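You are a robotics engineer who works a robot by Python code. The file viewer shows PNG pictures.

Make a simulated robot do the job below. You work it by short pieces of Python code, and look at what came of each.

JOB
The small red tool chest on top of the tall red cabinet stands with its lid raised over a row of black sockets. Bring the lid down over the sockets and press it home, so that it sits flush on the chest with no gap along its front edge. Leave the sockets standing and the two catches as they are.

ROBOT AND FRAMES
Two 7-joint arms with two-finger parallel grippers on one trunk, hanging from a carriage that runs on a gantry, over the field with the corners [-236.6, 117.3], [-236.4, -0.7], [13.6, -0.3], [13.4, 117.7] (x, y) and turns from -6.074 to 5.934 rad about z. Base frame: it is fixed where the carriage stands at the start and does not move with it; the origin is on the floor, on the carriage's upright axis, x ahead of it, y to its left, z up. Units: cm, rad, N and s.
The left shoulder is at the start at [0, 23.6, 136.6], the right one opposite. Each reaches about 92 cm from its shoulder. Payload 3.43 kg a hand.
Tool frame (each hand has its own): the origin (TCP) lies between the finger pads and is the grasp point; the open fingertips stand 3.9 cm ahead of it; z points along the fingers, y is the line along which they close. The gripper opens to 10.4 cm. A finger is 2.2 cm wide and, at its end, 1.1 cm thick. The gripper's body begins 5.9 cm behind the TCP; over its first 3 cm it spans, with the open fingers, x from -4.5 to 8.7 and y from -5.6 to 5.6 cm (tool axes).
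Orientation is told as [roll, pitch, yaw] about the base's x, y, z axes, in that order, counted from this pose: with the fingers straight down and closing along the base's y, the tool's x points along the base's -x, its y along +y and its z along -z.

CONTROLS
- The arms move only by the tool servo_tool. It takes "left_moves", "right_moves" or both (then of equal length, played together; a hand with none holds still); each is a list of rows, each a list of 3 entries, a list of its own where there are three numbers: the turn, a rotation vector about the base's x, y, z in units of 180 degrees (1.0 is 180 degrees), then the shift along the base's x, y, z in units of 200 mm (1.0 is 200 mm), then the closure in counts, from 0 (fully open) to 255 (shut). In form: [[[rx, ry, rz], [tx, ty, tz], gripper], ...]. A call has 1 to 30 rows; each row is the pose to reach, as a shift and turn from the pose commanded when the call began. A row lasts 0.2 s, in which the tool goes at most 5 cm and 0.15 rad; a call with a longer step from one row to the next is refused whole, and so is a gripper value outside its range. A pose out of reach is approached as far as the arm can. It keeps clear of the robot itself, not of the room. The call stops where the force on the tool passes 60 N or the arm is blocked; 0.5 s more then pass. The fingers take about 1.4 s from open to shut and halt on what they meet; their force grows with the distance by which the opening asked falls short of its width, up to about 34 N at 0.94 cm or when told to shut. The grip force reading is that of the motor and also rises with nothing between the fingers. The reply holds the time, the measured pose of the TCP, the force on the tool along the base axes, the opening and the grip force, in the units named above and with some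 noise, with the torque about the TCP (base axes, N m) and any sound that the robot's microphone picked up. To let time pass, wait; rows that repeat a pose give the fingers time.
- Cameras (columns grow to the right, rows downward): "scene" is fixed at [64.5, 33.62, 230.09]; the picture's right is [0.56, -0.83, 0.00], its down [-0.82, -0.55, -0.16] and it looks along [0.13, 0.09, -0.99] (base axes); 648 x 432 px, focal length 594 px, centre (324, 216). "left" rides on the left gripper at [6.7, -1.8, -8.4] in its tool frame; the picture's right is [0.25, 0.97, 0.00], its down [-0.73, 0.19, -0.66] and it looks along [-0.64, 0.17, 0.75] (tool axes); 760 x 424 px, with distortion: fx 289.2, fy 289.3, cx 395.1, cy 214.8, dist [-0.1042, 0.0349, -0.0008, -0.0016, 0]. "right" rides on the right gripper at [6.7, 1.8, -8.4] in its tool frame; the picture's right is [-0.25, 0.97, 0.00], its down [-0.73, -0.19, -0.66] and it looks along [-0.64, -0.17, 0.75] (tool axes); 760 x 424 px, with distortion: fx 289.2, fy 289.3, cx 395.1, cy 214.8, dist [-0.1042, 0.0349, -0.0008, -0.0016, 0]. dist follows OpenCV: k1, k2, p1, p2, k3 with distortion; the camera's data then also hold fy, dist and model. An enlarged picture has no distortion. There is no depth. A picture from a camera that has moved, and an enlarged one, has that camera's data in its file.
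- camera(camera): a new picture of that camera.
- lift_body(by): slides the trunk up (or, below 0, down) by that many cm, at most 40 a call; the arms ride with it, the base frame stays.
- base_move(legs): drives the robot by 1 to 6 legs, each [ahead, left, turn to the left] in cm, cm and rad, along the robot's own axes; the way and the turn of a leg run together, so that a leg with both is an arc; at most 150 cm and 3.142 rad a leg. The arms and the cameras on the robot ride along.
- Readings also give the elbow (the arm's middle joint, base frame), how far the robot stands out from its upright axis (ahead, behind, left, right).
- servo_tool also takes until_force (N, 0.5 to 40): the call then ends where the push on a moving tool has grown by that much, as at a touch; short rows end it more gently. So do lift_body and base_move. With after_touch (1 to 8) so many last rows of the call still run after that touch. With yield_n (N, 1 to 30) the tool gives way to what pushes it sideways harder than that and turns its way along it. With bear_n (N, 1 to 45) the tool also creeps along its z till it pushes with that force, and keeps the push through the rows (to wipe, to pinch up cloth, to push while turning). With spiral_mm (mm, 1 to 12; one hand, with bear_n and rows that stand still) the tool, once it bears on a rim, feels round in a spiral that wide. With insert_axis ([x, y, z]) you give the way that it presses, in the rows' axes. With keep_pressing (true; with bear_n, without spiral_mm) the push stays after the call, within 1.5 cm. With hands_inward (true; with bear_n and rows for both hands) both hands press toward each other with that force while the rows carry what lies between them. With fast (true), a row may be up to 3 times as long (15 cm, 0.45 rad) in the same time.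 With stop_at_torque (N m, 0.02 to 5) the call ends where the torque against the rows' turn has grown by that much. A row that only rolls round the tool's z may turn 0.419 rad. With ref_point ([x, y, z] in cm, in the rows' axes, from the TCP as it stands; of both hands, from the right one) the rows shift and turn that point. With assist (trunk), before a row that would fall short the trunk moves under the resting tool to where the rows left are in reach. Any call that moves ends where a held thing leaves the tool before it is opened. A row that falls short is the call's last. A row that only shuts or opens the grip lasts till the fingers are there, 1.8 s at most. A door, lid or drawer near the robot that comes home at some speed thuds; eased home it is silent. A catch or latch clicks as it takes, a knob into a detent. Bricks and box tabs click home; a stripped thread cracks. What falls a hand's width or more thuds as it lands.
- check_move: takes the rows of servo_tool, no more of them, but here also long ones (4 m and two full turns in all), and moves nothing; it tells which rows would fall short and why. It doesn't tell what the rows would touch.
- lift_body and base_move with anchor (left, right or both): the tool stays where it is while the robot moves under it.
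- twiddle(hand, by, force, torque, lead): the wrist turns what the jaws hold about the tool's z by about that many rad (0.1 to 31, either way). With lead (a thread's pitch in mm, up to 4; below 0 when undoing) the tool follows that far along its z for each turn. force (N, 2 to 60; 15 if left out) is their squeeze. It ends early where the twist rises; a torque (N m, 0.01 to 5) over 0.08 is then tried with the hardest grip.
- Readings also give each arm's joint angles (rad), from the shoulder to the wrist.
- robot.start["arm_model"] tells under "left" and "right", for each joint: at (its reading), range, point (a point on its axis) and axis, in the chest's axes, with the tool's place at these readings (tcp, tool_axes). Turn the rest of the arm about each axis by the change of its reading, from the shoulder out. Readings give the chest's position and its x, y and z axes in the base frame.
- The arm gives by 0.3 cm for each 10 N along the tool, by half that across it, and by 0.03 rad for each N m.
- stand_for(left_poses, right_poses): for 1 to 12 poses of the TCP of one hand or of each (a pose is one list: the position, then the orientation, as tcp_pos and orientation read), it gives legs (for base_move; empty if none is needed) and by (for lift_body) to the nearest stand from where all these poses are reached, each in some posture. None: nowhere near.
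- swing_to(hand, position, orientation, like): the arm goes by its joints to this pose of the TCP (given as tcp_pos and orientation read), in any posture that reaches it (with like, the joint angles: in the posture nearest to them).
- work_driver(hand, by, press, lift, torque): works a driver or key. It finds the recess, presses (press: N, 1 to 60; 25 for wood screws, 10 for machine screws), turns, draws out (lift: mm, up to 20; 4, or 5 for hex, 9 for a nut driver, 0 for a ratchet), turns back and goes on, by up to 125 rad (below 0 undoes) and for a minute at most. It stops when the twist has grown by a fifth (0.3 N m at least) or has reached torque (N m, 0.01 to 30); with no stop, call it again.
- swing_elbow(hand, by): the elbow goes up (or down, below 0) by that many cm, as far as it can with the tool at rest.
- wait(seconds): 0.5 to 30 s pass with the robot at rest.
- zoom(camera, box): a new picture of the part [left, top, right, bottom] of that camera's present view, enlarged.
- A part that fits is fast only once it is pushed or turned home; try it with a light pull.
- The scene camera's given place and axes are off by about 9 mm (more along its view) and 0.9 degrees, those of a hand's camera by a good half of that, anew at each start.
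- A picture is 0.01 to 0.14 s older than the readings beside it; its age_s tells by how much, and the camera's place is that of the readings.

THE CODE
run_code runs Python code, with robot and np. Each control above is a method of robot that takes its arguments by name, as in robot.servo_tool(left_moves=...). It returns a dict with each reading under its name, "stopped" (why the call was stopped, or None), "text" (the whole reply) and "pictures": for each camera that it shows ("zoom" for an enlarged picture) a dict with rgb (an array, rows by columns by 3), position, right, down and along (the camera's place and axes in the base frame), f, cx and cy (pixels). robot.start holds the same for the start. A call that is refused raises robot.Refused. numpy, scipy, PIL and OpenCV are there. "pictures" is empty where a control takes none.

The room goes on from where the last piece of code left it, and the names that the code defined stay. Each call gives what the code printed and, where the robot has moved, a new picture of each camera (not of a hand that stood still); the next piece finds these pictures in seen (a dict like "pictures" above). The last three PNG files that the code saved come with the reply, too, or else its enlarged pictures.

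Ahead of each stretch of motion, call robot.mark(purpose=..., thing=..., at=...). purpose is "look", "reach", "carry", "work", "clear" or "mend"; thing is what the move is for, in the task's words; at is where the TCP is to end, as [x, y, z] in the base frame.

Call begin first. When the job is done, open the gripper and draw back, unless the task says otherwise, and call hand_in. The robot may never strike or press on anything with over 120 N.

Request:
begin()

```text
The code runs in /workdir/runs/start0.
t: 0.0
left_tcp_pos: [32.84, 38.48, 100.0]
left_orientation: [0.001, 0.001, -0.001]
left_wrist_force: [0.1, 0.2, 0.0]
left_torque: [0.0, 0.02, -0.03]
left_width: 10.42
left_grip_force: 0.1
left_joint angles: [0.424, -0.428, 0.681, 1.806, 1.854, 2.854, 1.429]
left_elbow: [0.79, 23.91, 107.03]
right_tcp_pos: [40.22, 2.38, 115.04]
right_orientation: [0.0, -0.001, -0.001]
right_wrist_force: [-0.1, -0.9, -0.1]
right_torque: [0.01, 0.03, 0.01]
right_width: 10.39
right_grip_force: 0.2
right_joint angles: [-0.572, -0.23, 1.648, 0.642, 1.847, 2.861, 2.419]
right_elbow: [10.49, -16.87, 122.12]
trunk travel left (down, up): [-37.9, 26.1]
robot x, y, heading: [0.0, 0.3, -0.002]
stands out: [46.5, 14.5, 45.0, 33.4]
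chest position: [0.05, -0.14, 136.6]
chest axes: [[1.0, 0.0, 0.0], [0.0, 1.0, 0.0], [0.0, 0.0, 1.0]]
at 0 s; pictures: scene, right, left
```

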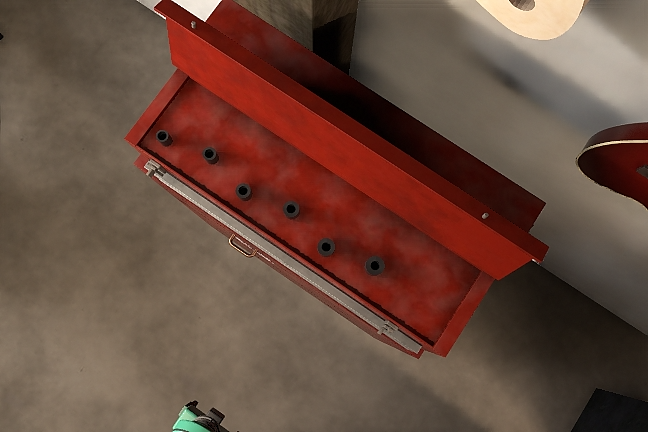

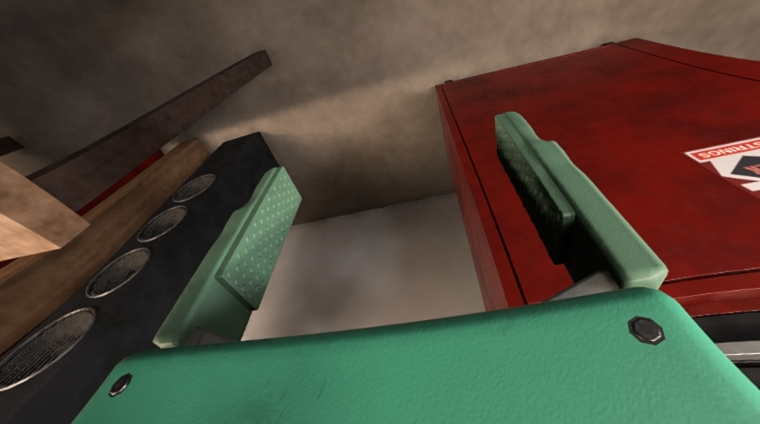

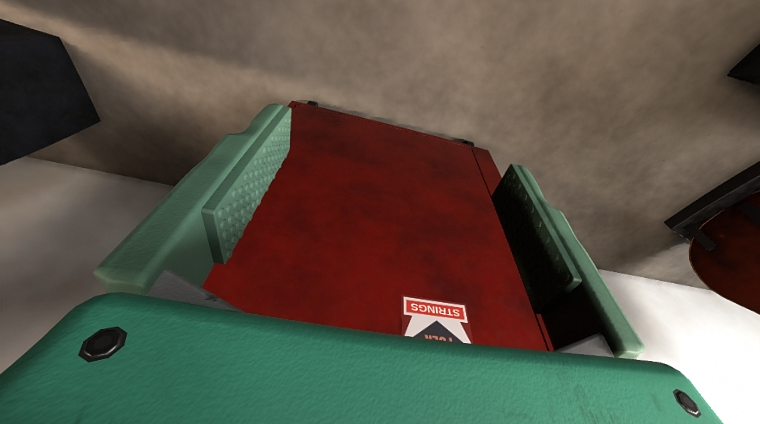

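```python
from PIL import Image
import json
print(robot.start.keys())
for k,v in robot.start['pictures'].items():
    print(k,{a:b for a,b in v.items() if a!='rgb'})
print(robot.start['arm_model'])
def save(p,name,s=1):
    im=Image.fromarray(np.asarray(p['rgb']).astype(np.uint8))
    if s!=1: im=im.resize((int(im.width*s),int(im.height*s)),Image.LANCZOS)
    im.save(name)
z=robot.zoom(camera='scene',box=[100,0,580,380])['pictures']['zoom']
print({a:b for a,b in z.items() if a!='rgb'}, z['rgb'].shape)
save(z,'a.png')
z1=robot.zoom(camera='scene',box=[110,0,290,200])['pictures']['zoom'];save(z1,'b.png')
z2=robot.zoom(camera='scene',box=[360,180,570,370])['pictures']['zoom'];save(z2,'c.png')
```

```text
dict_keys(['stopped', 'text', 't', 'left_tcp_pos', 'left_orientation', 'left_wrist_force', 'left_torque', 'left_width', 'left_grip_force', 'left_joint angles', 'left_elbow', 'right_tcp_pos', 'right_orientation', 'right_wrist_force', 'right_torque', 'right_width', 'right_grip_force', 'right_joint angles', 'right_elbow', 'trunk travel left (down, up)', 'robot x, y, heading', 'stands out', 'chest position', 'chest axes', 'pictures', 'arm_model'])
scene {'position': array([ 64.5 ,  33.62, 230.09]), 'right': array([ 0.5577, -0.83  ,  0.    ]), 'down': array([-0.8197, -0.5508, -0.1573]), 'along': array([ 0.1305,  0.0877, -0.9876]), 'f': 593.5, 'cx': 324.0, 'cy': 216.0, 'age_s': 0.116}
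right {'position': array([ 33.49,   4.13, 123.21]), 'right': array([ 2.515e-01,  9.679e-01, -3.000e-04]), 'down': array([ 0.7298, -0.1895,  0.6568]), 'along': array([ 0.6357, -0.1655, -0.7541]), 'f': 289.2, 'cx': 395.1, 'cy': 214.8, 'fy': 289.3, 'dist': array([-0.1042,  0.0349, -0.0008, -0.0016,  0.    ]), 'model': 'radial', 'age_s': 0.113}
left {'position': array([ 26.2 ,  36.64, 108.38]), 'right': array([-2.532e-01,  9.674e-01, -9.000e-04]), 'down': array([0.7297, 0.1916, 0.6564]), 'along': array([ 0.6351,  0.1656, -0.7545]), 'f': 289.2, 'cx': 395.1, 'cy': 214.8, 'fy': 289.3, 'dist': array([-0.1042,  0.0349, -0.0008, -0.0016,  0.    ]), 'model': 'radial', 'age_s': 0.13}
{'left': {'at': [0.42342, -0.42743, 0.6805, 1.80554, 1.85319, 2.85326, 1.42977], 'range': [[-1.8675, 1.8675], [-1.15192, 2.16421], [-0.45379, 1.65806], [0.03491, 2.56563], [-2.86234, 2.86234], [-2.86234, 2.86234], [-3.00197, 3.00197]], 'point': [[0.0, 23.59, 10.28], [0.0, 23.59, 0.0], [-6.11, 20.84, -14.71], [0.89, 23.99, -29.43], [12.2, 29.09, -27.09], [32.82, 38.39, -15.09], [32.82, 38.39, -22.09]], 'axis': [[0.0, 0.0, 1.0], [0.4109, -0.9117, 0.0], [0.4109, -0.9117, 0.0], [0.4109, -0.9117, 0.0], [-0.8053, -0.363, -0.4687], [-0.8573, -0.1218, 0.5002], [0.0001, -0.0001, 1.0]], 'slides': [False, False, False, False, False, False, False], 'tcp': [32.82, 38.39, -36.54], 'tool_axes': [[-1.0, 0.0, 0.0001], [0.0, 1.0, 0.0001], [-0.0001, 0.0001, -1.0]]}, 'right': {'at': [-0.57282, -0.22969, 1.64829, 0.64176, 1.84691, 2.86007, 2.41972], 'range': [[-1.8675, 1.8675], [-1.15192, 2.16421], [-0.45379, 1.65806], [0.03491, 2.56563], [-2.86234, 2.86234], [-2.86234, 2.86234], [-3.00197, 3.00197]], 'point': [[0.0, -23.59, 10.28], [0.0, -23.59, 0.0], [-3.09, -25.59, -15.74], [10.82, -16.61, -14.49], [21.24, -9.89, -12.13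], [40.23, 2.36, -0.1], [40.23, 2.36, -7.1]], 'axis': [[0.0, 0.0, -1.0], [0.542, -0.8404, 0.0], [0.542, -0.8404, 0.0], [0.542, -0.8404, 0.0], [0.7417, 0.4784, 0.4701], [0.5722, 0.65, -0.5002], [0.0, 0.0, -1.0]], 'slides': [False, False, False, False, False, False, False], 'tcp': [40.23, 2.36, -21.54], 'tool_axes': [[-1.0, 0.0, 0.0], [0.0, 1.0, 0.0], [0.0, 0.0, -1.0]]}}
{'position': array([ 64.5 ,  33.62, 230.09]), 'right': array([ 0.5577, -0.83  ,  0.    ]), 'down': array([-0.8197, -0.5508, -0.1573]), 'along': array([ 0.1305,  0.0877, -0.9876]), 'f': 674.7, 'cx': 305.8, 'cy': 245.6, 'age_s': 0.116} (432, 648, 3)
at 0 s; pictures: a.png, b.png, c.png
```

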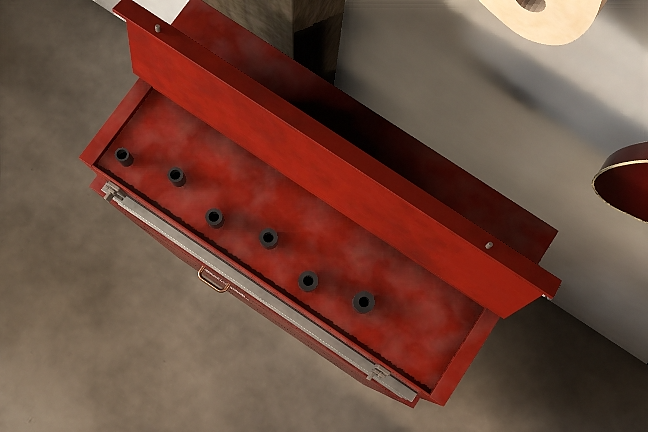

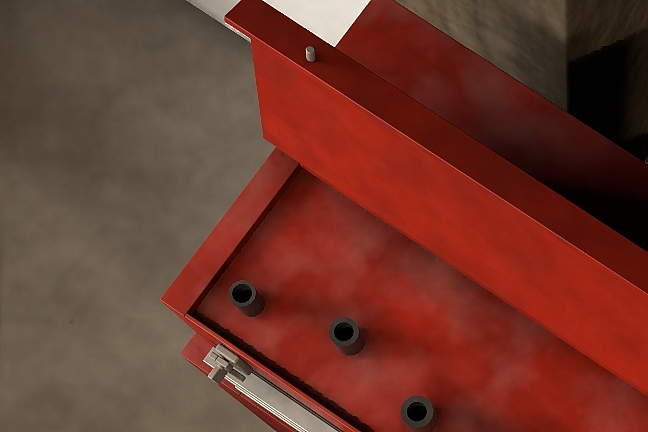

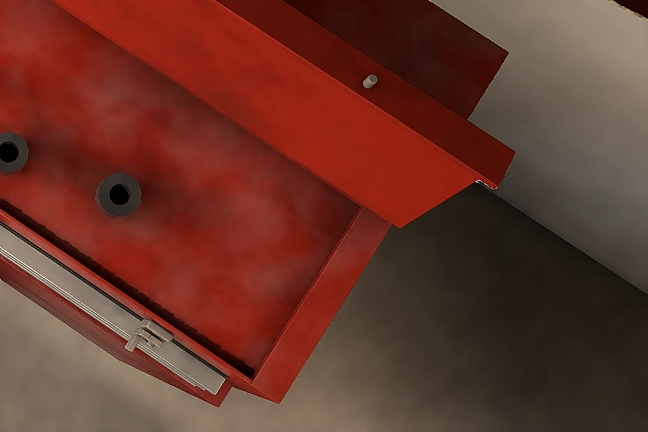

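```python
import cv2
def ray(p,u,v):
    if 'dist' in p and p.get('dist') is not None:
        K=np.array([[p['f'],0,p['cx']],[0,p.get('fy',p['f']),p['cy']],[0,0,1]])
        x,y=cv2.undistortPointsIter(np.array([[[u,v]]],float),K,np.array(p['dist'],float),None,None,(3,100,1e-9))[0,0]
    else:
        x,y=(u-p['cx'])/p['f'],(v-p['cy'])/p['f']
    d=np.array(p['along'])+x*np.array(p['right'])+y*np.array(p['down'])
    return np.array(p['position'],float),d/np.linalg.norm(d)
def hit(p,u,v,ax,val):
    o,d=ray(p,u,v); return o+d*(val-o[ax])/d[ax]
def proj(p,P):
    q=np.array(P,float)-p['position']; z=q@p['along']; x=q@p['right']/z; y=q@p['down']/z
    if 'dist' in p and p.get('dist') is not None:
        k1,k2,p1,p2,k3=p['dist']; r2=x*x+y*y; s=1+k1*r2+k2*r2*r2+k3*r2**3
        x,y=x*s+2*p1*x*y+p2*(r2+2*x*x), y*s+p1*(r2+2*y*y)+2*p2*x*y
    return np.array([p['cx']+p['f']*x,p['cy']+p.get('fy',p['f'])*y])
def tri(*obs):
    A=np.zeros((3,3));b=np.zeros(3)
    rs=[ray(*o) for o in obs]
    for o,d in rs:
        M=np.eye(3)-np.outer(d,d);A+=M;b+=M@o
    P=np.linalg.solve(A,b)
    return P,[round(float(np.linalg.norm(np.cross(P-o,d))),2) for o,d in rs]
np.set_printoptions(precision=2,suppress=True)
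S0=robot.start['pictures']['scene'];L0=robot.start['pictures']['left'];R0=robot.start['pictures']['right']
save(S0,'s.png',2);save(L0,'l.png',2);save(R0,'r.png',2)
```

```text
at 0 s; pictures: s.png, l.png, r.png
```

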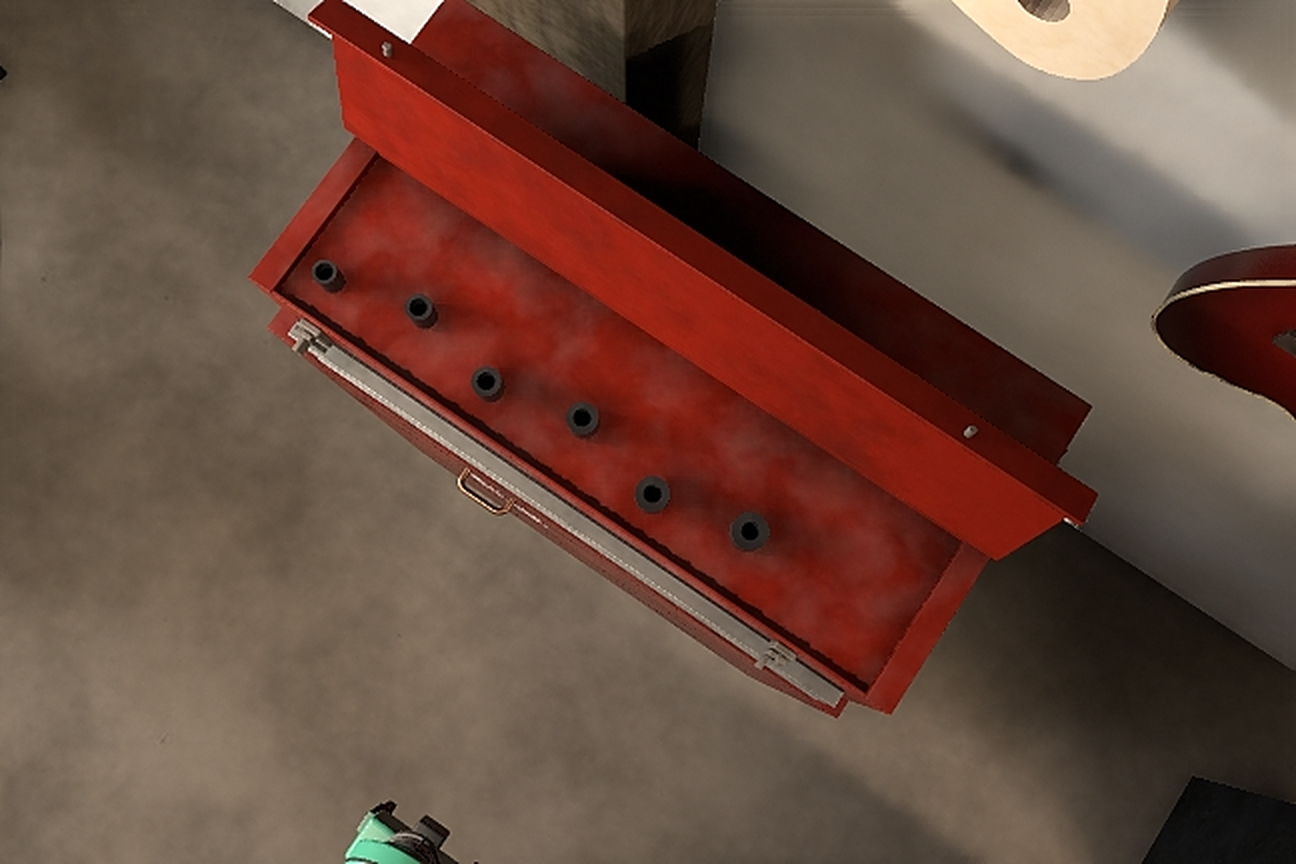

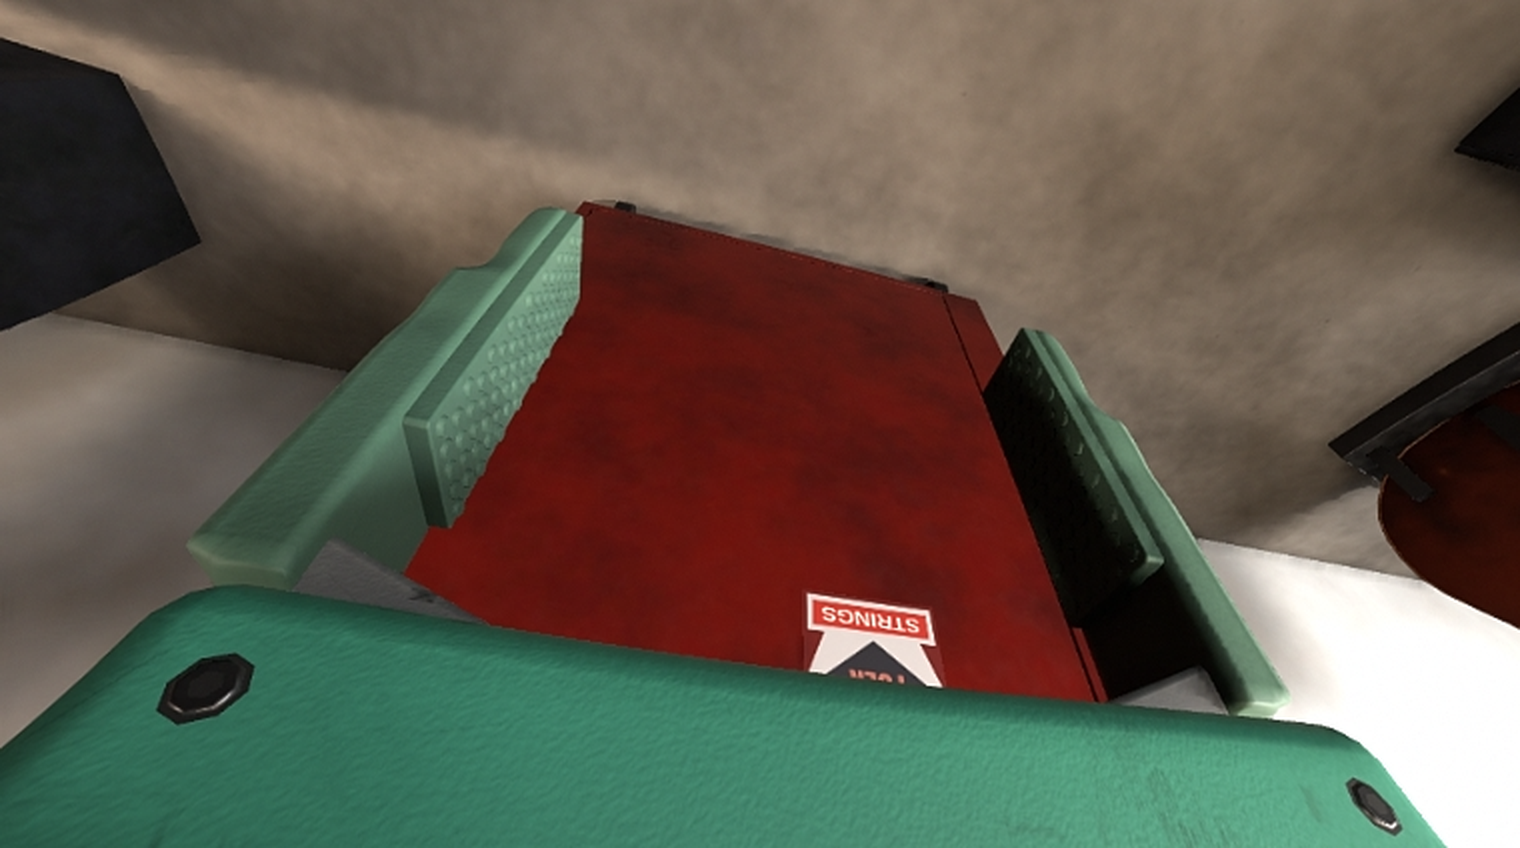

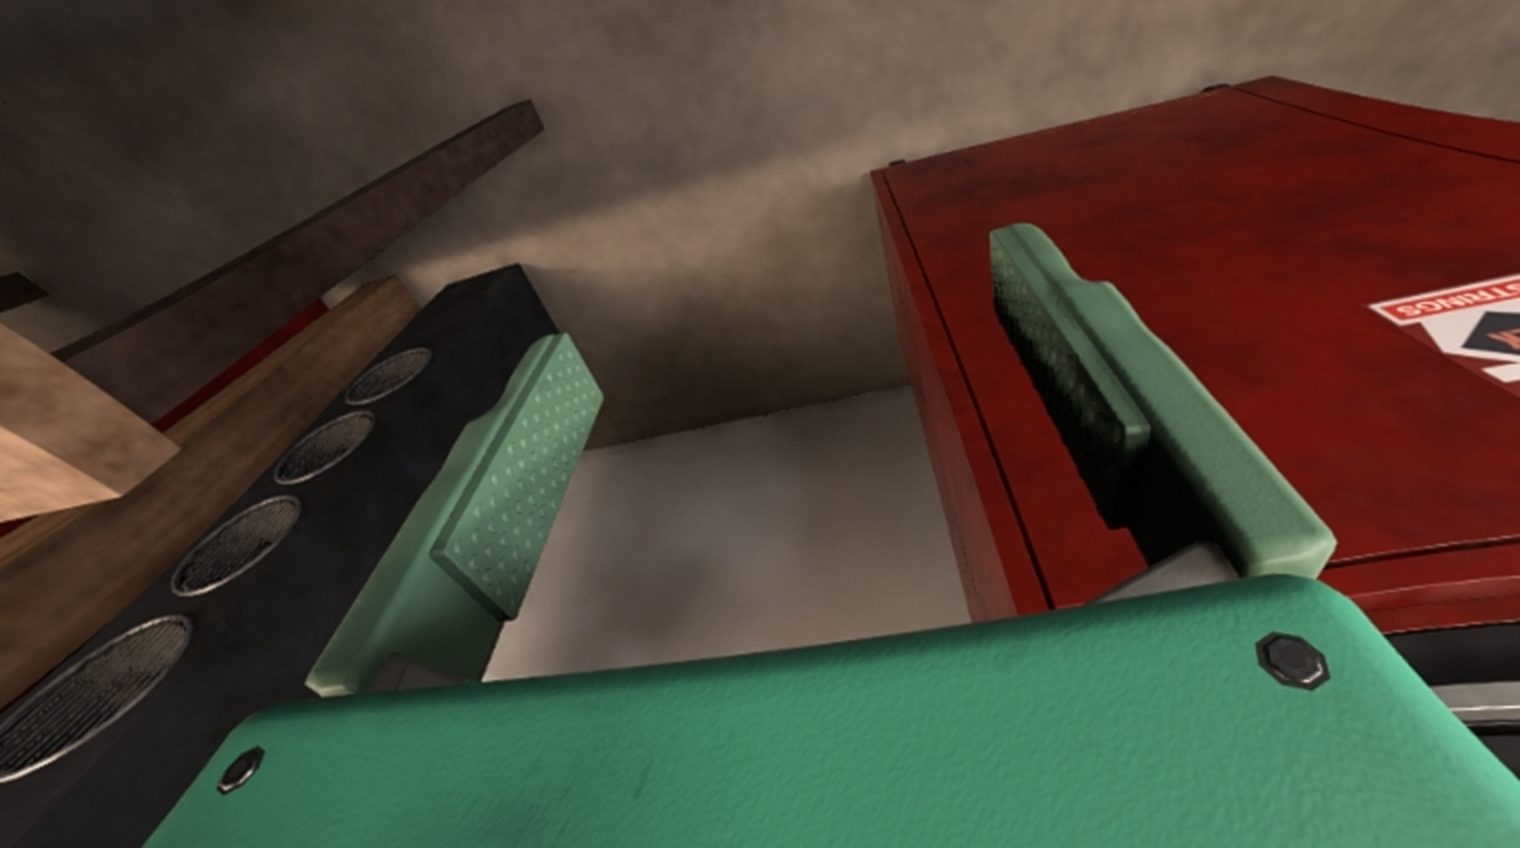

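```python
print('sticker',tri((L0,807/2,593/2),(R0,1368/2,305/2)))
print('bot right',tri((L0,582/2,202/2),(R0,871/2,171/2)))
print('bot left',tri((L0,975/2,300/2),(R0,1273/2,76/2)))
pts={'chestFL':(249,276),'chestFR':(891,713),'cabFL':(268,329),'cabFR':(838,717),'cabBR':(1091,406),'hingeL':(357,139),'hingeR':(989,558),'lidbotL':(345,127),'lidbotR':(999,560),'lidtopL_in':(308,17),'lidtopR_in':(1083,524),'lidtopR_out':(1097,494),'lidpanelR':(1064,518),'pinL':(387,50),'pinR':(970,432)}
for z in (110,120,130,140,145,150,160,170):
    print(z,{k:hit(S0,u/2,v/2,2,z)[:2].round(1).tolist() for k,(u,v) in pts.items()})
```

```text
sticker (array([69.59, 49.55, 78.91]), [0.01, 0.01])
bot right (array([69.62, 10.39,  8.27]), [0.77, 0.77])
bot left (array([70.61, 86.49,  5.81]), [0.54, 0.54])
110 {'chestFL': [70.8, 88.2], 'chestFR': [70.4, 8.7], 'cabFL': [67.3, 83.1], 'cabFR': [67.2, 12.8], 'cabBR': [108.0, 8.0], 'hingeL': [89.3, 87.7], 'hingeR': [88.9, 8.6], 'lidbotL': [89.7, 89.5], 'lidbotR': [89.2, 7.7], 'lidtopL_in': [97.6, 100.3], 'lidtopR_in': [97.1, 2.5], 'lidtopR_out': [100.5, 2.9], 'lidpanelR': [96.5, 4.4], 'pinL': [99.3, 91.0], 'pinR': [98.8, 16.9]}
120 {'chestFL': [70.3, 83.6], 'chestFR': [69.9, 10.8], 'cabFL': [67.1, 79.0], 'cabFR': [67.0, 14.6], 'cabBR': [104.4, 10.1], 'hingeL': [87.3, 83.2], 'hingeR': [86.8, 10.7], 'lidbotL': [87.6, 84.9], 'lidbotR': [87.2, 9.8], 'lidtopL_in': [94.9, 94.8], 'lidtopR_in': [94.4, 5.1], 'lidtopR_out': [97.5, 5.4], 'lidpanelR': [93.9, 6.8], 'pinL': [96.4, 86.2], 'pinR': [95.9, 18.3]}
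130 {'chestFL': [69.8, 79.1], 'chestFR': [69.4, 12.9], 'cabFL': [66.9, 74.9], 'cabFR': [66.7, 16.3], 'cabBR': [100.8, 12.3], 'hingeL': [85.2, 78.7], 'hingeR': [84.8, 12.8], 'lidbotL': [85.5, 80.2], 'lidbotR': [85.1, 12.0], 'lidtopL_in': [92.1, 89.2], 'lidtopR_in': [91.7, 7.7], 'lidtopR_out': [94.5, 8.0], 'lidpanelR': [91.2, 9.3], 'pinL': [93.5, 81.4], 'pinR': [93.1, 19.7]}
140 {'chestFL': [69.2, 74.5], 'chestFR': [69.0, 14.9], 'cabFL': [66.6, 70.7], 'cabFR': [66.5, 18.0], 'cabBR': [97.1, 14.4], 'hingeL': [83.1, 74.2], 'hingeR': [82.8, 14.9], 'lidbotL': [83.4, 75.6], 'lidbotR': [83.1, 14.1], 'lidtopL_in': [89.4, 83.7], 'lidtopR_in': [89.0, 10.3], 'lidtopR_out': [91.5, 10.5], 'lidpanelR': [88.5, 11.7], 'pinL': [90.6, 76.6], 'pinR': [90.2, 21.1]}
145 {'chestFL': [69.0, 72.3], 'chestFR': [68.7, 16.0], 'cabFL': [66.5, 68.7], 'cabFR': [66.4, 18.9], 'cabBR': [95.3, 15.5], 'hingeL': [82.1, 71.9], 'hingeR': [81.8, 15.9], 'lidbotL': [82.4, 73.2], 'lidbotR': [82.0, 15.2], 'lidtopL_in': [88.0, 80.9], 'lidtopR_in': [87.6, 11.6], 'lidtopR_out': [90.0, 11.8], 'lidpanelR': [87.2, 12.9], 'pinL': [89.2, 74.3], 'pinR': [88.8, 21.8]}
150 {'chestFL': [68.7, 70.0], 'chestFR': [68.5, 17.0], 'cabFL': [66.4, 66.6], 'cabFR': [66.3, 19.8], 'cabBR': [93.5, 16.5], 'hingeL': [81.1, 69.7], 'hingeR': [80.7, 16.9], 'lidbotL': [81.3, 70.9], 'lidbotR': [81.0, 16.3], 'lidtopL_in': [86.6, 78.1], 'lidtopR_in': [86.2, 12.9], 'lidtopR_out': [88.5, 13.1], 'lidpanelR': [85.9, 14.1], 'pinL': [87.7, 71.9], 'pinR': [87.4, 22.5]}
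160 {'chestFL': [68.2, 65.4], 'chestFR': [68.0, 19.1], 'cabFL': [66.2, 62.5], 'cabFR': [66.1, 21.5], 'cabBR': [89.9, 18.7], 'hingeL': [79.0, 65.2], 'hingeR': [78.7, 19.0], 'lidbotL': [79.2, 66.3], 'lidbotR': [78.9, 18.5], 'lidtopL_in': [83.8, 72.6], 'lidtopR_in': [83.5, 15.5], 'lidtopR_out': [85.5, 15.7], 'lidpanelR': [83.2, 16.6], 'pinL': [84.8, 67.1], 'pinR': [84.5, 23.9]}
170 {'chestFL': [67.7, 60.9], 'chestFR': [67.5, 21.2], 'cabFL': [65.9, 58.4], 'cabFR': [65.8, 23.2], 'cabBR': [86.3, 20.8], 'hingeL': [76.9, 60.7], 'hingeR': [76.7, 21.1], 'lidbotL': [77.1, 61.6], 'lidbotR': [76.9, 20.6], 'lidtopL_in': [81.1, 67.0], 'lidtopR_in': [80.8, 18.0], 'lidtopR_out': [82.5, 18.2], 'lidpanelR': [80.5, 19.0], 'pinL': [81.9, 62.3], 'pinR': [81.6, 25.3]}
at 0 s; pictures: none, as the robot has not moved
```

```python
from scipy.spatial.transform import Rotation as Rot
from scipy.optimize import least_squares
RB=np.diag([-1.,1,-1])
def R_of(o): return Rot.from_euler('xyz',o).as_matrix()@RB
def o_of(R): return Rot.from_matrix(R@RB.T).as_euler('xyz')
def Rp(a,s=1,yaw=0):
    a=np.radians(a); z=np.array([np.cos(a),0,-np.sin(a)]); x=np.array([0,s,0.]); 
    return Rot.from_euler('z',yaw).as_matrix()@np.column_stack([x,np.cross(z,x),z])
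AM=robot.start['arm_model']['left']
def fk(q):
    R=np.eye(3);t=np.zeros(3);P=[]
    for i in range(7):
        p=np.array(AM['point'][i]);ax=np.array(AM['axis'][i]);ax=ax/np.linalg.norm(ax)
        P.append(R@p+t)
        Ri=Rot.from_rotvec(ax*(q[i]-AM['at'][i])).as_matrix()
        t=R@(p-Ri@p)+t;R=R@Ri
    return R@np.array(AM['tcp'])+t,R@np.array(AM['tool_axes']).T,np.array(P)
lo,hi=np.array(AM['range']).T
def ik(p,R,st,q0):
    Rb=Rot.from_euler('z',st[2]).as_matrix();c=np.array([st[0],st[1],136.6+st[3]])
    pl=Rb.T@(np.array(p)-c);Rl=Rb.T@R
    def f(q):
        a,b,_=fk(q);return np.r_[a-pl,30*Rot.from_matrix(b@Rl.T).as_rotvec(),0.05*(q-q0)]
    r=least_squares(f,np.clip(q0,lo+1e-3,hi-1e-3),bounds=(lo,hi))
    return r.x,np.linalg.norm(r.fun[:6]),(fk(r.x)[2]@Rb.T+c)
poses=[([60,46,145],30),([86,46,150],70),([90,46,141],70),([78,46,141],60),([71,46,134],30),([68,46,127],6),([71,46,130],50)]
for st in ([12,22,0,10],[12,25,-0.45,10],[12,25,-0.45,18],[12,30,-0.7,18]):
    q=np.array(AM['at']);print(st)
    for p,a in poses:
        q,e,P=ik(p,Rp(a),st,q);print('  ',p,a,q,round(e,2),'elbow',P[3],'wrist',P[5])
print(robot.stand_for(left_poses=[list(map(float,p))+o_of(Rp(a)).tolist() for p,a in poses])['text'])
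print(robot.stand_for(left_poses=[list(map(float,p))+o_of(Rp(a)).tolist() for p,a in poses+[([90,46,142],98),([91,46,147],98)]])['text'])
za=robot.zoom(camera='scene',box=[460,190,568,300])['pictures']['zoom'];save(za,'a.png',2)
zb=robot.zoom(camera='scene',box=[360,295,468,367])['pictures']['zoom'];save(zb,'b.png',2)
zc=robot.zoom(camera='scene',box=[130,0,238,85])['pictures']['zoom'];save(zc,'c.png',2)
```

```text
[12, 22, 0, 10]
   [60, 46, 145] 30 [ 0.01 -0.04  0.82  2.03  2.39  2.18  0.8 ] 0.0 elbow [ 25.29  45.77 121.49] wrist [ 41.42  46.   155.73]
   [86, 46, 150] 70 [ 0.01  1.9  -0.22  0.33  2.46  2.04  0.88] 0.08 elbow [ 42.93  45.78 157.4 ] wrist [ 78.58  46.   170.13]
   [90, 46, 141] 70 [ 0.01  1.77 -0.23  0.33  2.58  1.81  1.  ] 1.25 elbow [ 44.1   45.77 153.17] wrist [ 81.18  45.99 160.77]
   [78, 46, 141] 60 [0.01 0.84 0.33 1.28 2.16 2.5  0.58] 0.0 elbow [ 40.38  45.8  132.95] wrist [ 67.28  46.   159.58]
   [71, 46, 134] 30 [0.01 0.21 0.23 2.01 2.63 1.7  1.05] 0.0 elbow [ 25.8   45.73 117.83] wrist [ 52.42  46.   144.73]
   [68, 46, 127] 6 [-0.02  0.   -0.23  2.31  2.86  0.74  1.45] 1.06 elbow [ 12.17  45.59 113.84] wrist [ 46.68  44.84 129.38]
   [71, 46, 130] 50 [0.01 0.48 0.01 1.96 2.38 2.19 0.8 ] 0.0 elbow [ 30.37  45.75 119.75] wrist [ 57.21  46.   146.43]
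[12, 25, -0.45, 10]
   [60, 46, 145] 30 [ 0.44 -0.3   0.89  2.33  2.23  2.39  0.67] 0.0 elbow [ 29.53  46.15 119.8 ] wrist [ 41.42  46.   155.73]
   [86, 46, 150] 70 [0.45 0.98 0.81 0.62 1.85 2.85 0.29] 0.0 elbow [ 50.65  46.12 144.71] wrist [ 78.66  46.   170.16]
   [90, 46, 141] 70 [0.45 0.93 0.56 0.78 2.15 2.5  0.59] 0.0 elbow [ 51.64  46.12 139.48] wrist [ 82.66  46.   161.16]
   [78, 46, 141] 60 [0.44 0.27 1.04 1.24 1.96 2.74 0.39] 0.0 elbow [ 43.15  46.13 130.42] wrist [ 67.28  46.   159.58]
   [71, 46, 134] 30 [ 0.44 -0.3   0.64  2.14  2.6   1.73  1.05] 0.0 elbow [ 26.49  46.21 117.16] wrist [ 52.42  46.   144.73]
   [68, 46, 127] 6 [ 0.41 -0.38 -0.15  2.57  2.86  0.67  1.49] 0.65 elbow [ 11.36  46.68 115.73] wrist [ 46.67  45.25 129.29]
   [71, 46, 130] 50 [ 0.44 -0.07  0.57  2.02  2.3   2.29  0.74] 0.0 elbow [ 32.17  46.17 118.05] wrist [ 57.21  46.   146.43]
[12, 25, -0.45, 18]
   [60, 46, 145] 30 [ 0.44 -0.46  0.55  2.56  2.49  1.95  0.94] 0.0 elbow [ 20.28  46.27 124.34] wrist [ 41.42  46.   155.73]
   [86, 46, 150] 70 [0.45 0.77 0.74 0.87 1.96 2.74 0.39] 0.0 elbow [ 49.84  46.12 145.62] wrist [ 78.66  46.   170.16]
   [90, 46, 141] 70 [0.45 0.77 0.51 0.93 2.26 2.36 0.7 ] 0.0 elbow [ 50.07  46.13 141.91] wrist [ 82.67  46.   161.16]
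   [78, 46, 141] 60 [0.44 0.2  0.76 1.51 2.13 2.53 0.57] 0.0 elbow [ 40.81  46.14 132.52] wrist [ 67.28  46.   159.58]
   [71, 46, 134] 30 [ 0.44 -0.38  0.44  2.2   2.72  1.44  1.16] 0.0 elbow [ 20.99  46.25 123.65] wrist [ 52.42  46.   144.73]
   [68, 46, 127] 6 [ 0.42 -1.15  1.01  1.75  2.86  0.17  1.77] 0.33 elbow [  8.9   46.58 131.48] wrist [ 46.66  45.63 129.19]
   [71, 46, 130] 50 [ 0.44 -1.02  1.65  1.34  2.7   1.51  1.14] 0.0 elbow [ 21.04  46.25 135.29] wrist [ 57.21  46.   146.43]
[12, 30, -0.7, 18]
   [60, 46, 145] 30 [ 0.56 -1.15  0.96  2.57  2.54  1.59  1.2 ] 0.31 elbow [ 13.15  50.07 131.43] wrist [ 41.74  45.94 155.89]
   [86, 46, 150] 70 [0.66 0.44 1.29 0.63 1.99 2.69 0.47] 0.0 elbow [ 49.41  47.16 146.16] wrist [ 78.66  46.   170.16]
   [90, 46, 141] 70 [0.66 0.42 1.04 0.75 2.24 2.37 0.71] 0.0 elbow [ 50.21  47.19 141.72] wrist [ 82.67  46.   161.16]
   [78, 46, 141] 60 [ 0.65 -0.19  1.22  1.4   2.17  2.45  0.66] 0.0 elbow [ 39.83  47.4  133.56] wrist [ 67.28  46.   159.58]
   [71, 46, 134] 30 [ 0.62 -0.74  0.71  2.21  2.69  1.33  1.27] 0.0 elbow [ 19.42  48.67 126.4 ] wrist [ 52.43  46.   144.73]
   [68, 46, 127] 6 [ 0.6  -0.88  0.29  2.27  2.62  0.28  1.95] 0.0 elbow [  9.03  49.95 128.74] wrist [ 46.67  46.   129.24]
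   [71, 46, 130] 50 [ 0.63 -0.75  1.02  1.9   2.54  1.78  1.07] 0.0 elbow [ 24.13  48.25 128.18] wrist [ 57.21  46.   146.43]
legs: [[13.62, 0.02, 0.0], [0.0, 0.0, -0.524]]
by: 20.0
legs: None
by: None
at 0 s; pictures: scene, a.png, b.png, c.png
```

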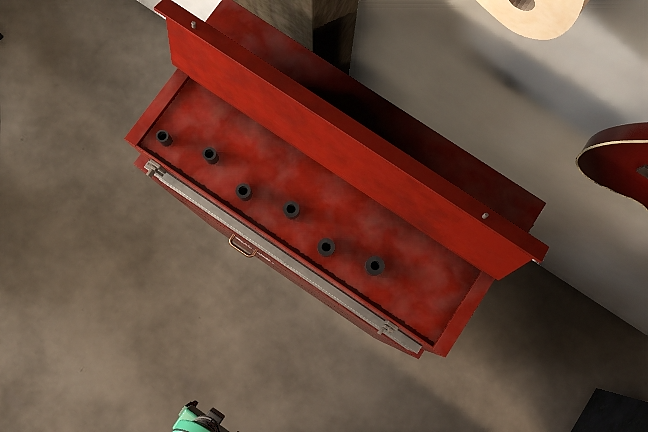

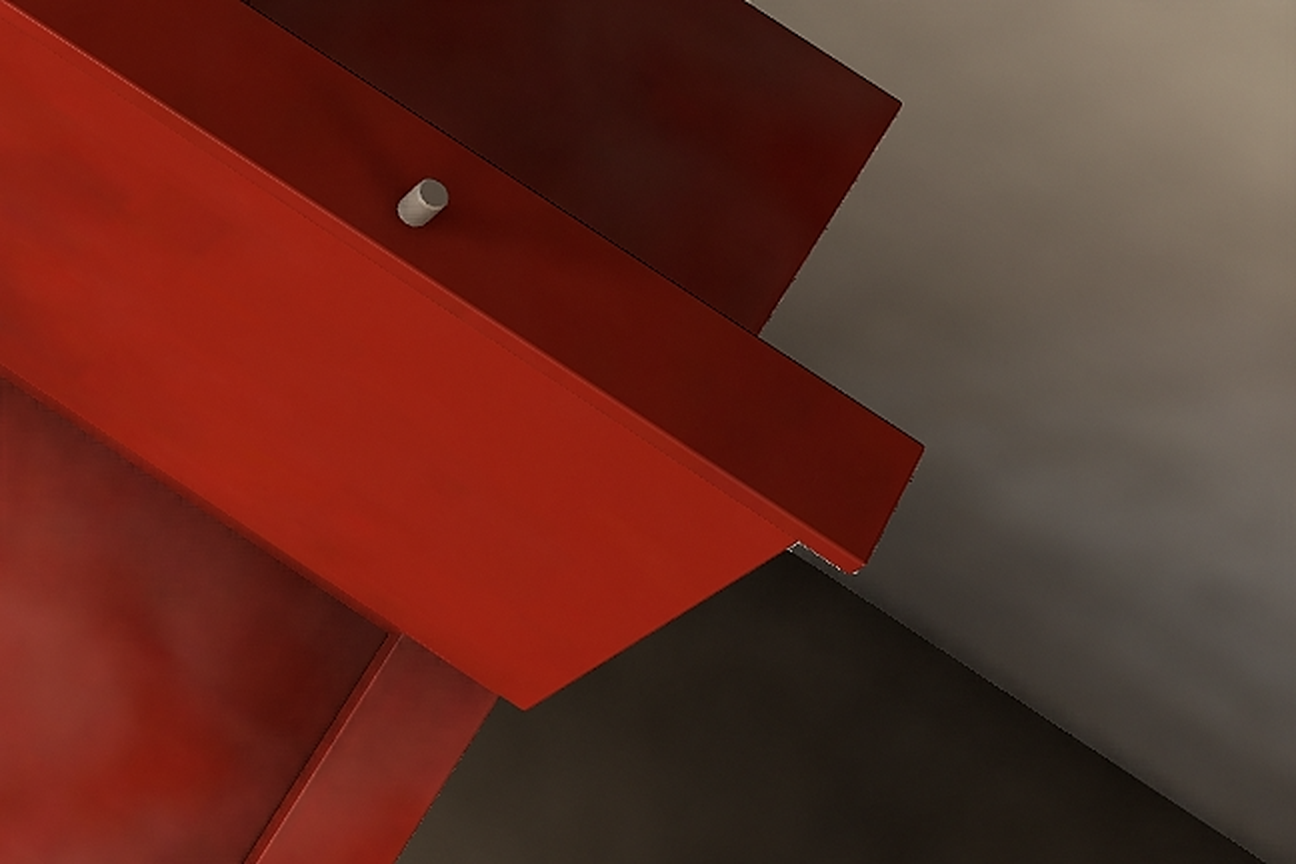

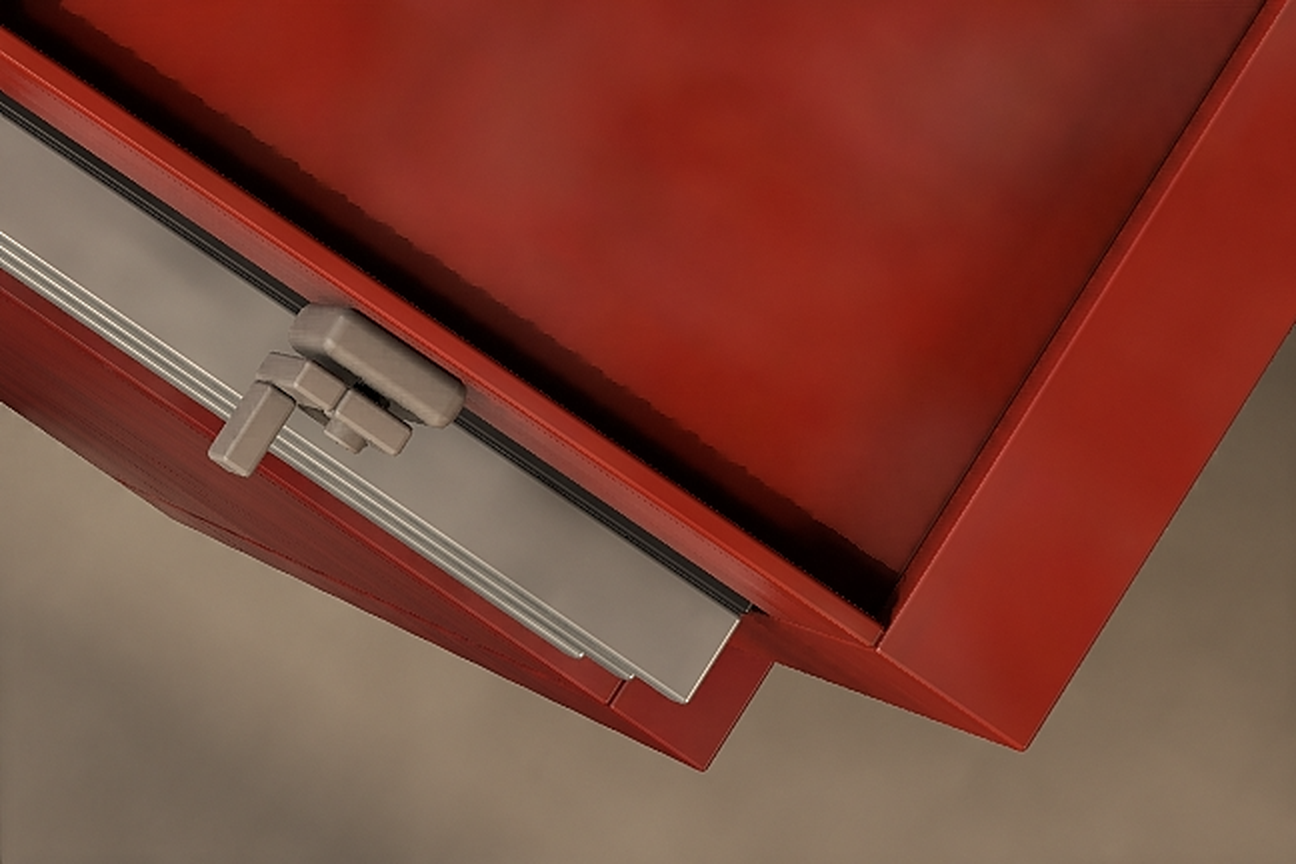

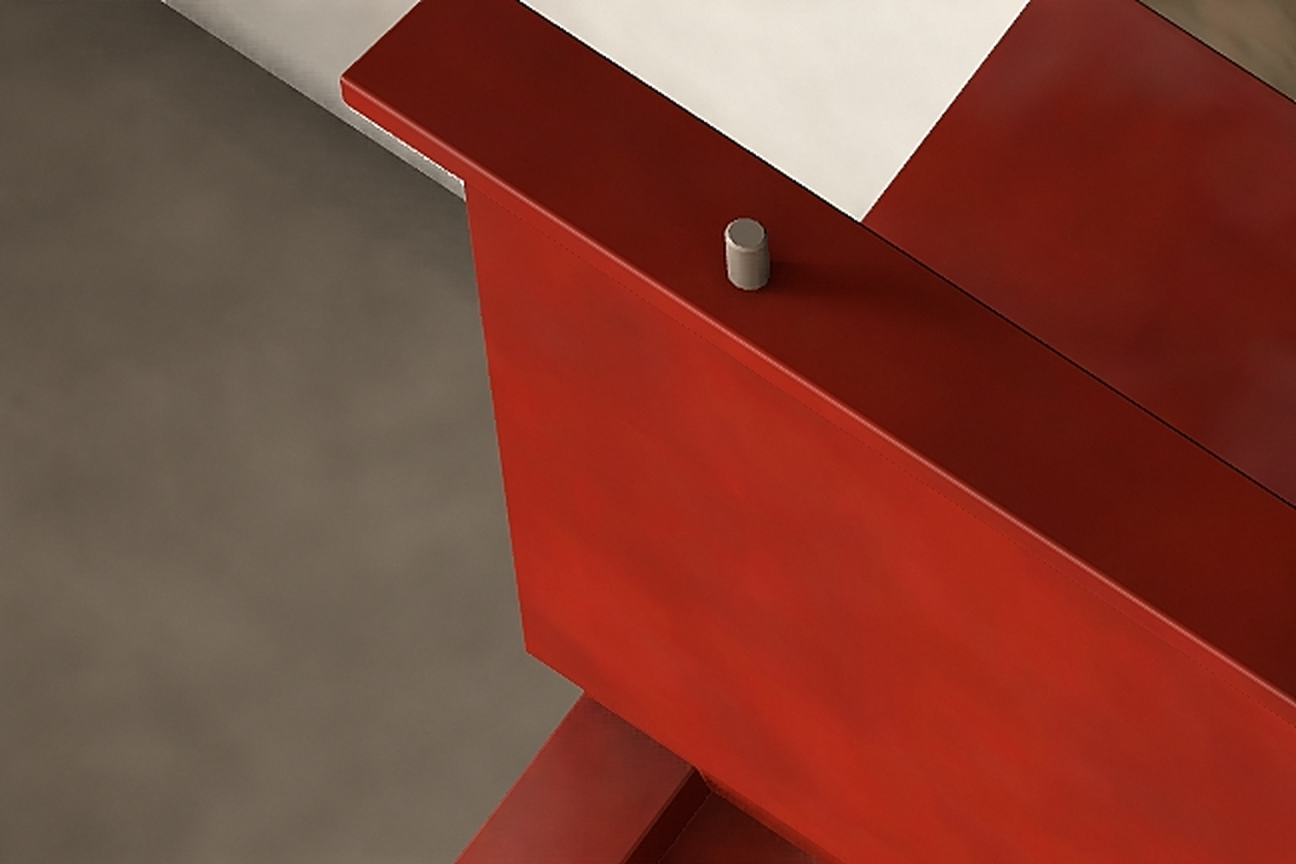

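```python
from scipy.spatial.transform import Slerp
cmd={'p':np.array(robot.start['left_tcp_pos'],float),'R':R_of([0,0,0]),'g':0}
def cnt(w): return int(round(np.clip(255*(1-w/10.4),0,255)))
def rows_of(path):
    return [[(Rot.from_matrix(R@cmd['R'].T).as_rotvec()/np.pi).tolist(),((np.array(p)-cmd['p'])/20).tolist(),int(g)] for p,R,g in path]
def ease(n):
    t=np.arange(1,n+1)/n; return 0.35*t+0.65*(3*t*t-2*t**3)
def line(p,R,g,n):
    sl=Slerp([0,1],Rot.from_matrix([cmd['R'],R]))
    return [(cmd['p']+(np.array(p)-cmd['p'])*s,sl(min(s,1)).as_matrix(),g) for s in ease(n)]
def go(path,**k):
    r=robot.servo_tool(left_moves=rows_of(path),**k)
    print(r['text'])
    if r['stopped'] or k.get('bear_n') or k.get('yield_n'):
        cmd['p']=np.array(r['left_tcp_pos'],float);cmd['R']=R_of(r['left_orientation'])
    else:
        cmd['p']=np.array(path[-1][0],float);cmd['R']=path[-1][1]
    cmd['g']=path[-1][2]
    return r
path=line([50,36,137],Rp(40),0,18)
print(robot.check_move(left_moves=rows_of(path))['text'])
q=np.array(AM['at'])
for p,R,g in path[::2]+path[-1:]:
    q,e,P=ik(p,R,[0,0,0,0],q);print(p,q,round(e,2),P[3],P[5])
```

```text
every row is in reach
[ 33.27  38.42 100.93] [ 0.41 -0.43  0.7   1.81  1.85  2.85  1.4 ] 0.0 [  1.12  24.08 107.3 ] [ 32.9   38.06 122.38]
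[ 34.67  38.22 103.94] [ 0.38 -0.43  0.76  1.82  1.84  2.83  1.32] 0.0 [  1.82  24.32 107.82] [ 33.    36.79 125.28]
[ 36.61  37.93 108.13] [ 0.34 -0.42  0.83  1.84  1.85  2.79  1.21] 0.0 [  3.06  24.67 108.5 ] [ 32.97  35.31 129.11]
[ 38.92  37.6  113.12] [ 0.31 -0.38  0.89  1.85  1.88  2.74  1.08] 0.0 [  4.91  25.15 109.33] [ 32.77  34.05 133.36]
[ 41.42  37.24 118.5 ] [ 0.29 -0.31  0.94  1.84  1.95  2.68  0.94] 0.0 [  7.33  25.79 110.38] [ 32.51  33.34 137.62]
[ 43.92  36.88 123.88] [ 0.29 -0.21  0.98  1.81  2.06  2.62  0.79] 0.0 [ 10.11  26.63 111.74] [ 32.37  33.33 141.61]
[ 46.23  36.55 128.87] [ 0.31 -0.09  0.99  1.77  2.19  2.56  0.67] 0.0 [ 12.88  27.68 113.38] [ 32.5   33.92 145.14]
[ 48.17  36.26 133.06] [0.33 0.02 0.99 1.71 2.32 2.52 0.56] 0.0 [ 15.26  28.8  115.12] [ 32.9   34.84 148.05]
[ 49.57  36.06 136.07] [0.35 0.12 0.98 1.66 2.43 2.48 0.49] 0.0 [ 16.94  29.73 116.58] [ 33.38  35.7  150.14]
[ 50.  36. 137.] [0.35 0.15 0.98 1.64 2.47 2.47 0.47] 0.0 [ 17.45  30.04 117.07] [ 33.57  36.   150.79]
at 0 s; pictures: scene
```

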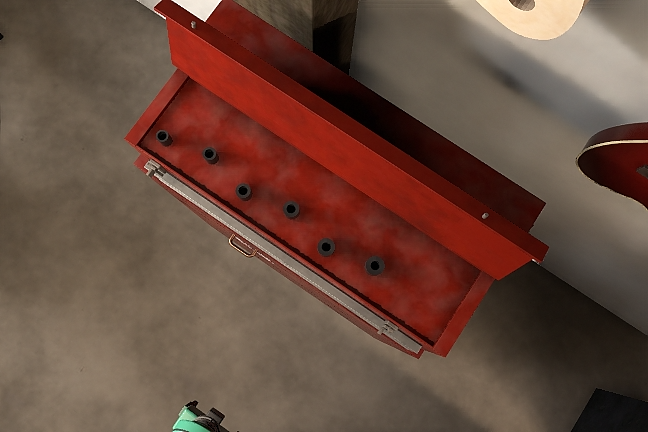

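```python
robot.mark(purpose='reach',thing='lid of the small red tool chest',at=[50,36,137])
r=go(path)
```

```text
t: 4.2
left_tcp_pos: [49.93, 35.91, 136.96]
left_orientation: [0.875, -0.003, -1.568]
left_wrist_force: [0.4, 0.0, -0.5]
left_torque: [0.0, 0.03, 0.02]
left_width: 10.42
left_grip_force: 0.0
left_joint angles: [0.351, 0.168, 0.948, 1.665, 2.449, 2.491, 0.468]
left_elbow: [17.33, 30.25, 116.86]
right_tcp_pos: [40.2, 2.38, 115.03]
right_orientation: [0.0, -0.001, -0.001]
right_wrist_force: [-0.5, 1.3, 0.5]
right_torque: [0.01, 0.0, -0.03]
right_width: 10.39
right_grip_force: 0.0
right_joint angles: [-0.572, -0.23, 1.648, 0.642, 1.847, 2.861, 2.419]
right_elbow: [10.49, -16.87, 122.12]
left joints allow a turn about the tool's z of: [3.665, -2.618]
trunk travel left (down, up): [-37.9, 26.1]
robot x, y, heading: [0.0, 0.3, -0.002]
stands out: [57.0, 11.2, 45.5, 33.4]
chest position: [0.04, -0.14, 136.6]
chest axes: [[1.0, 0.0, -0.0001], [0.0, 1.0, 0.0], [0.0001, 0.0, 1.0]]
at 4 s; pictures: scene, left
```

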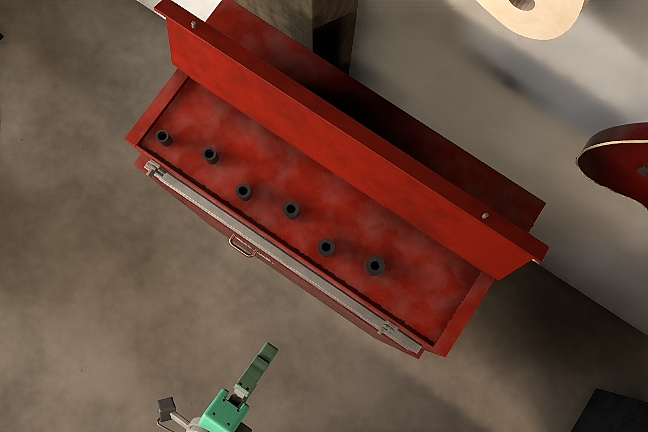

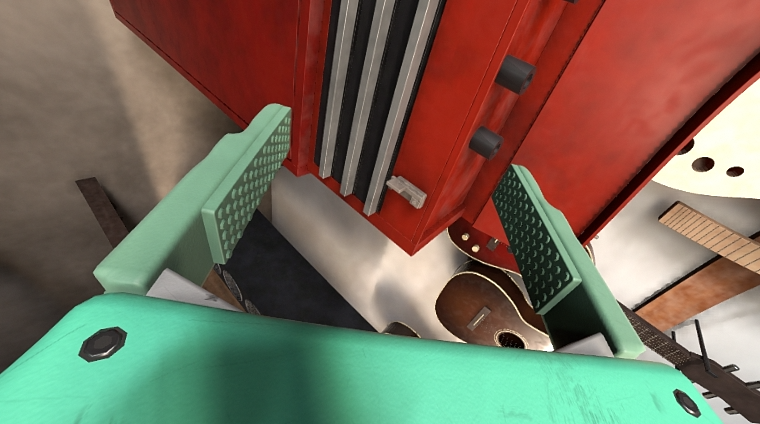

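```python
L1=seen['left'];S1=seen['scene']
l1a=robot.zoom(camera='left',box=[370,120,570,265])['pictures']['zoom'];save(l1a,'a.png',2)
l1b=robot.zoom(camera='left',box=[520,40,760,270])['pictures']['zoom'];save(l1b,'b.png',2)
s1a=robot.zoom(camera='scene',box=[210,330,330,410])['pictures']['zoom'];save(s1a,'c.png',2)
```

```text
at 4 s; pictures: a.png, b.png, c.png
```

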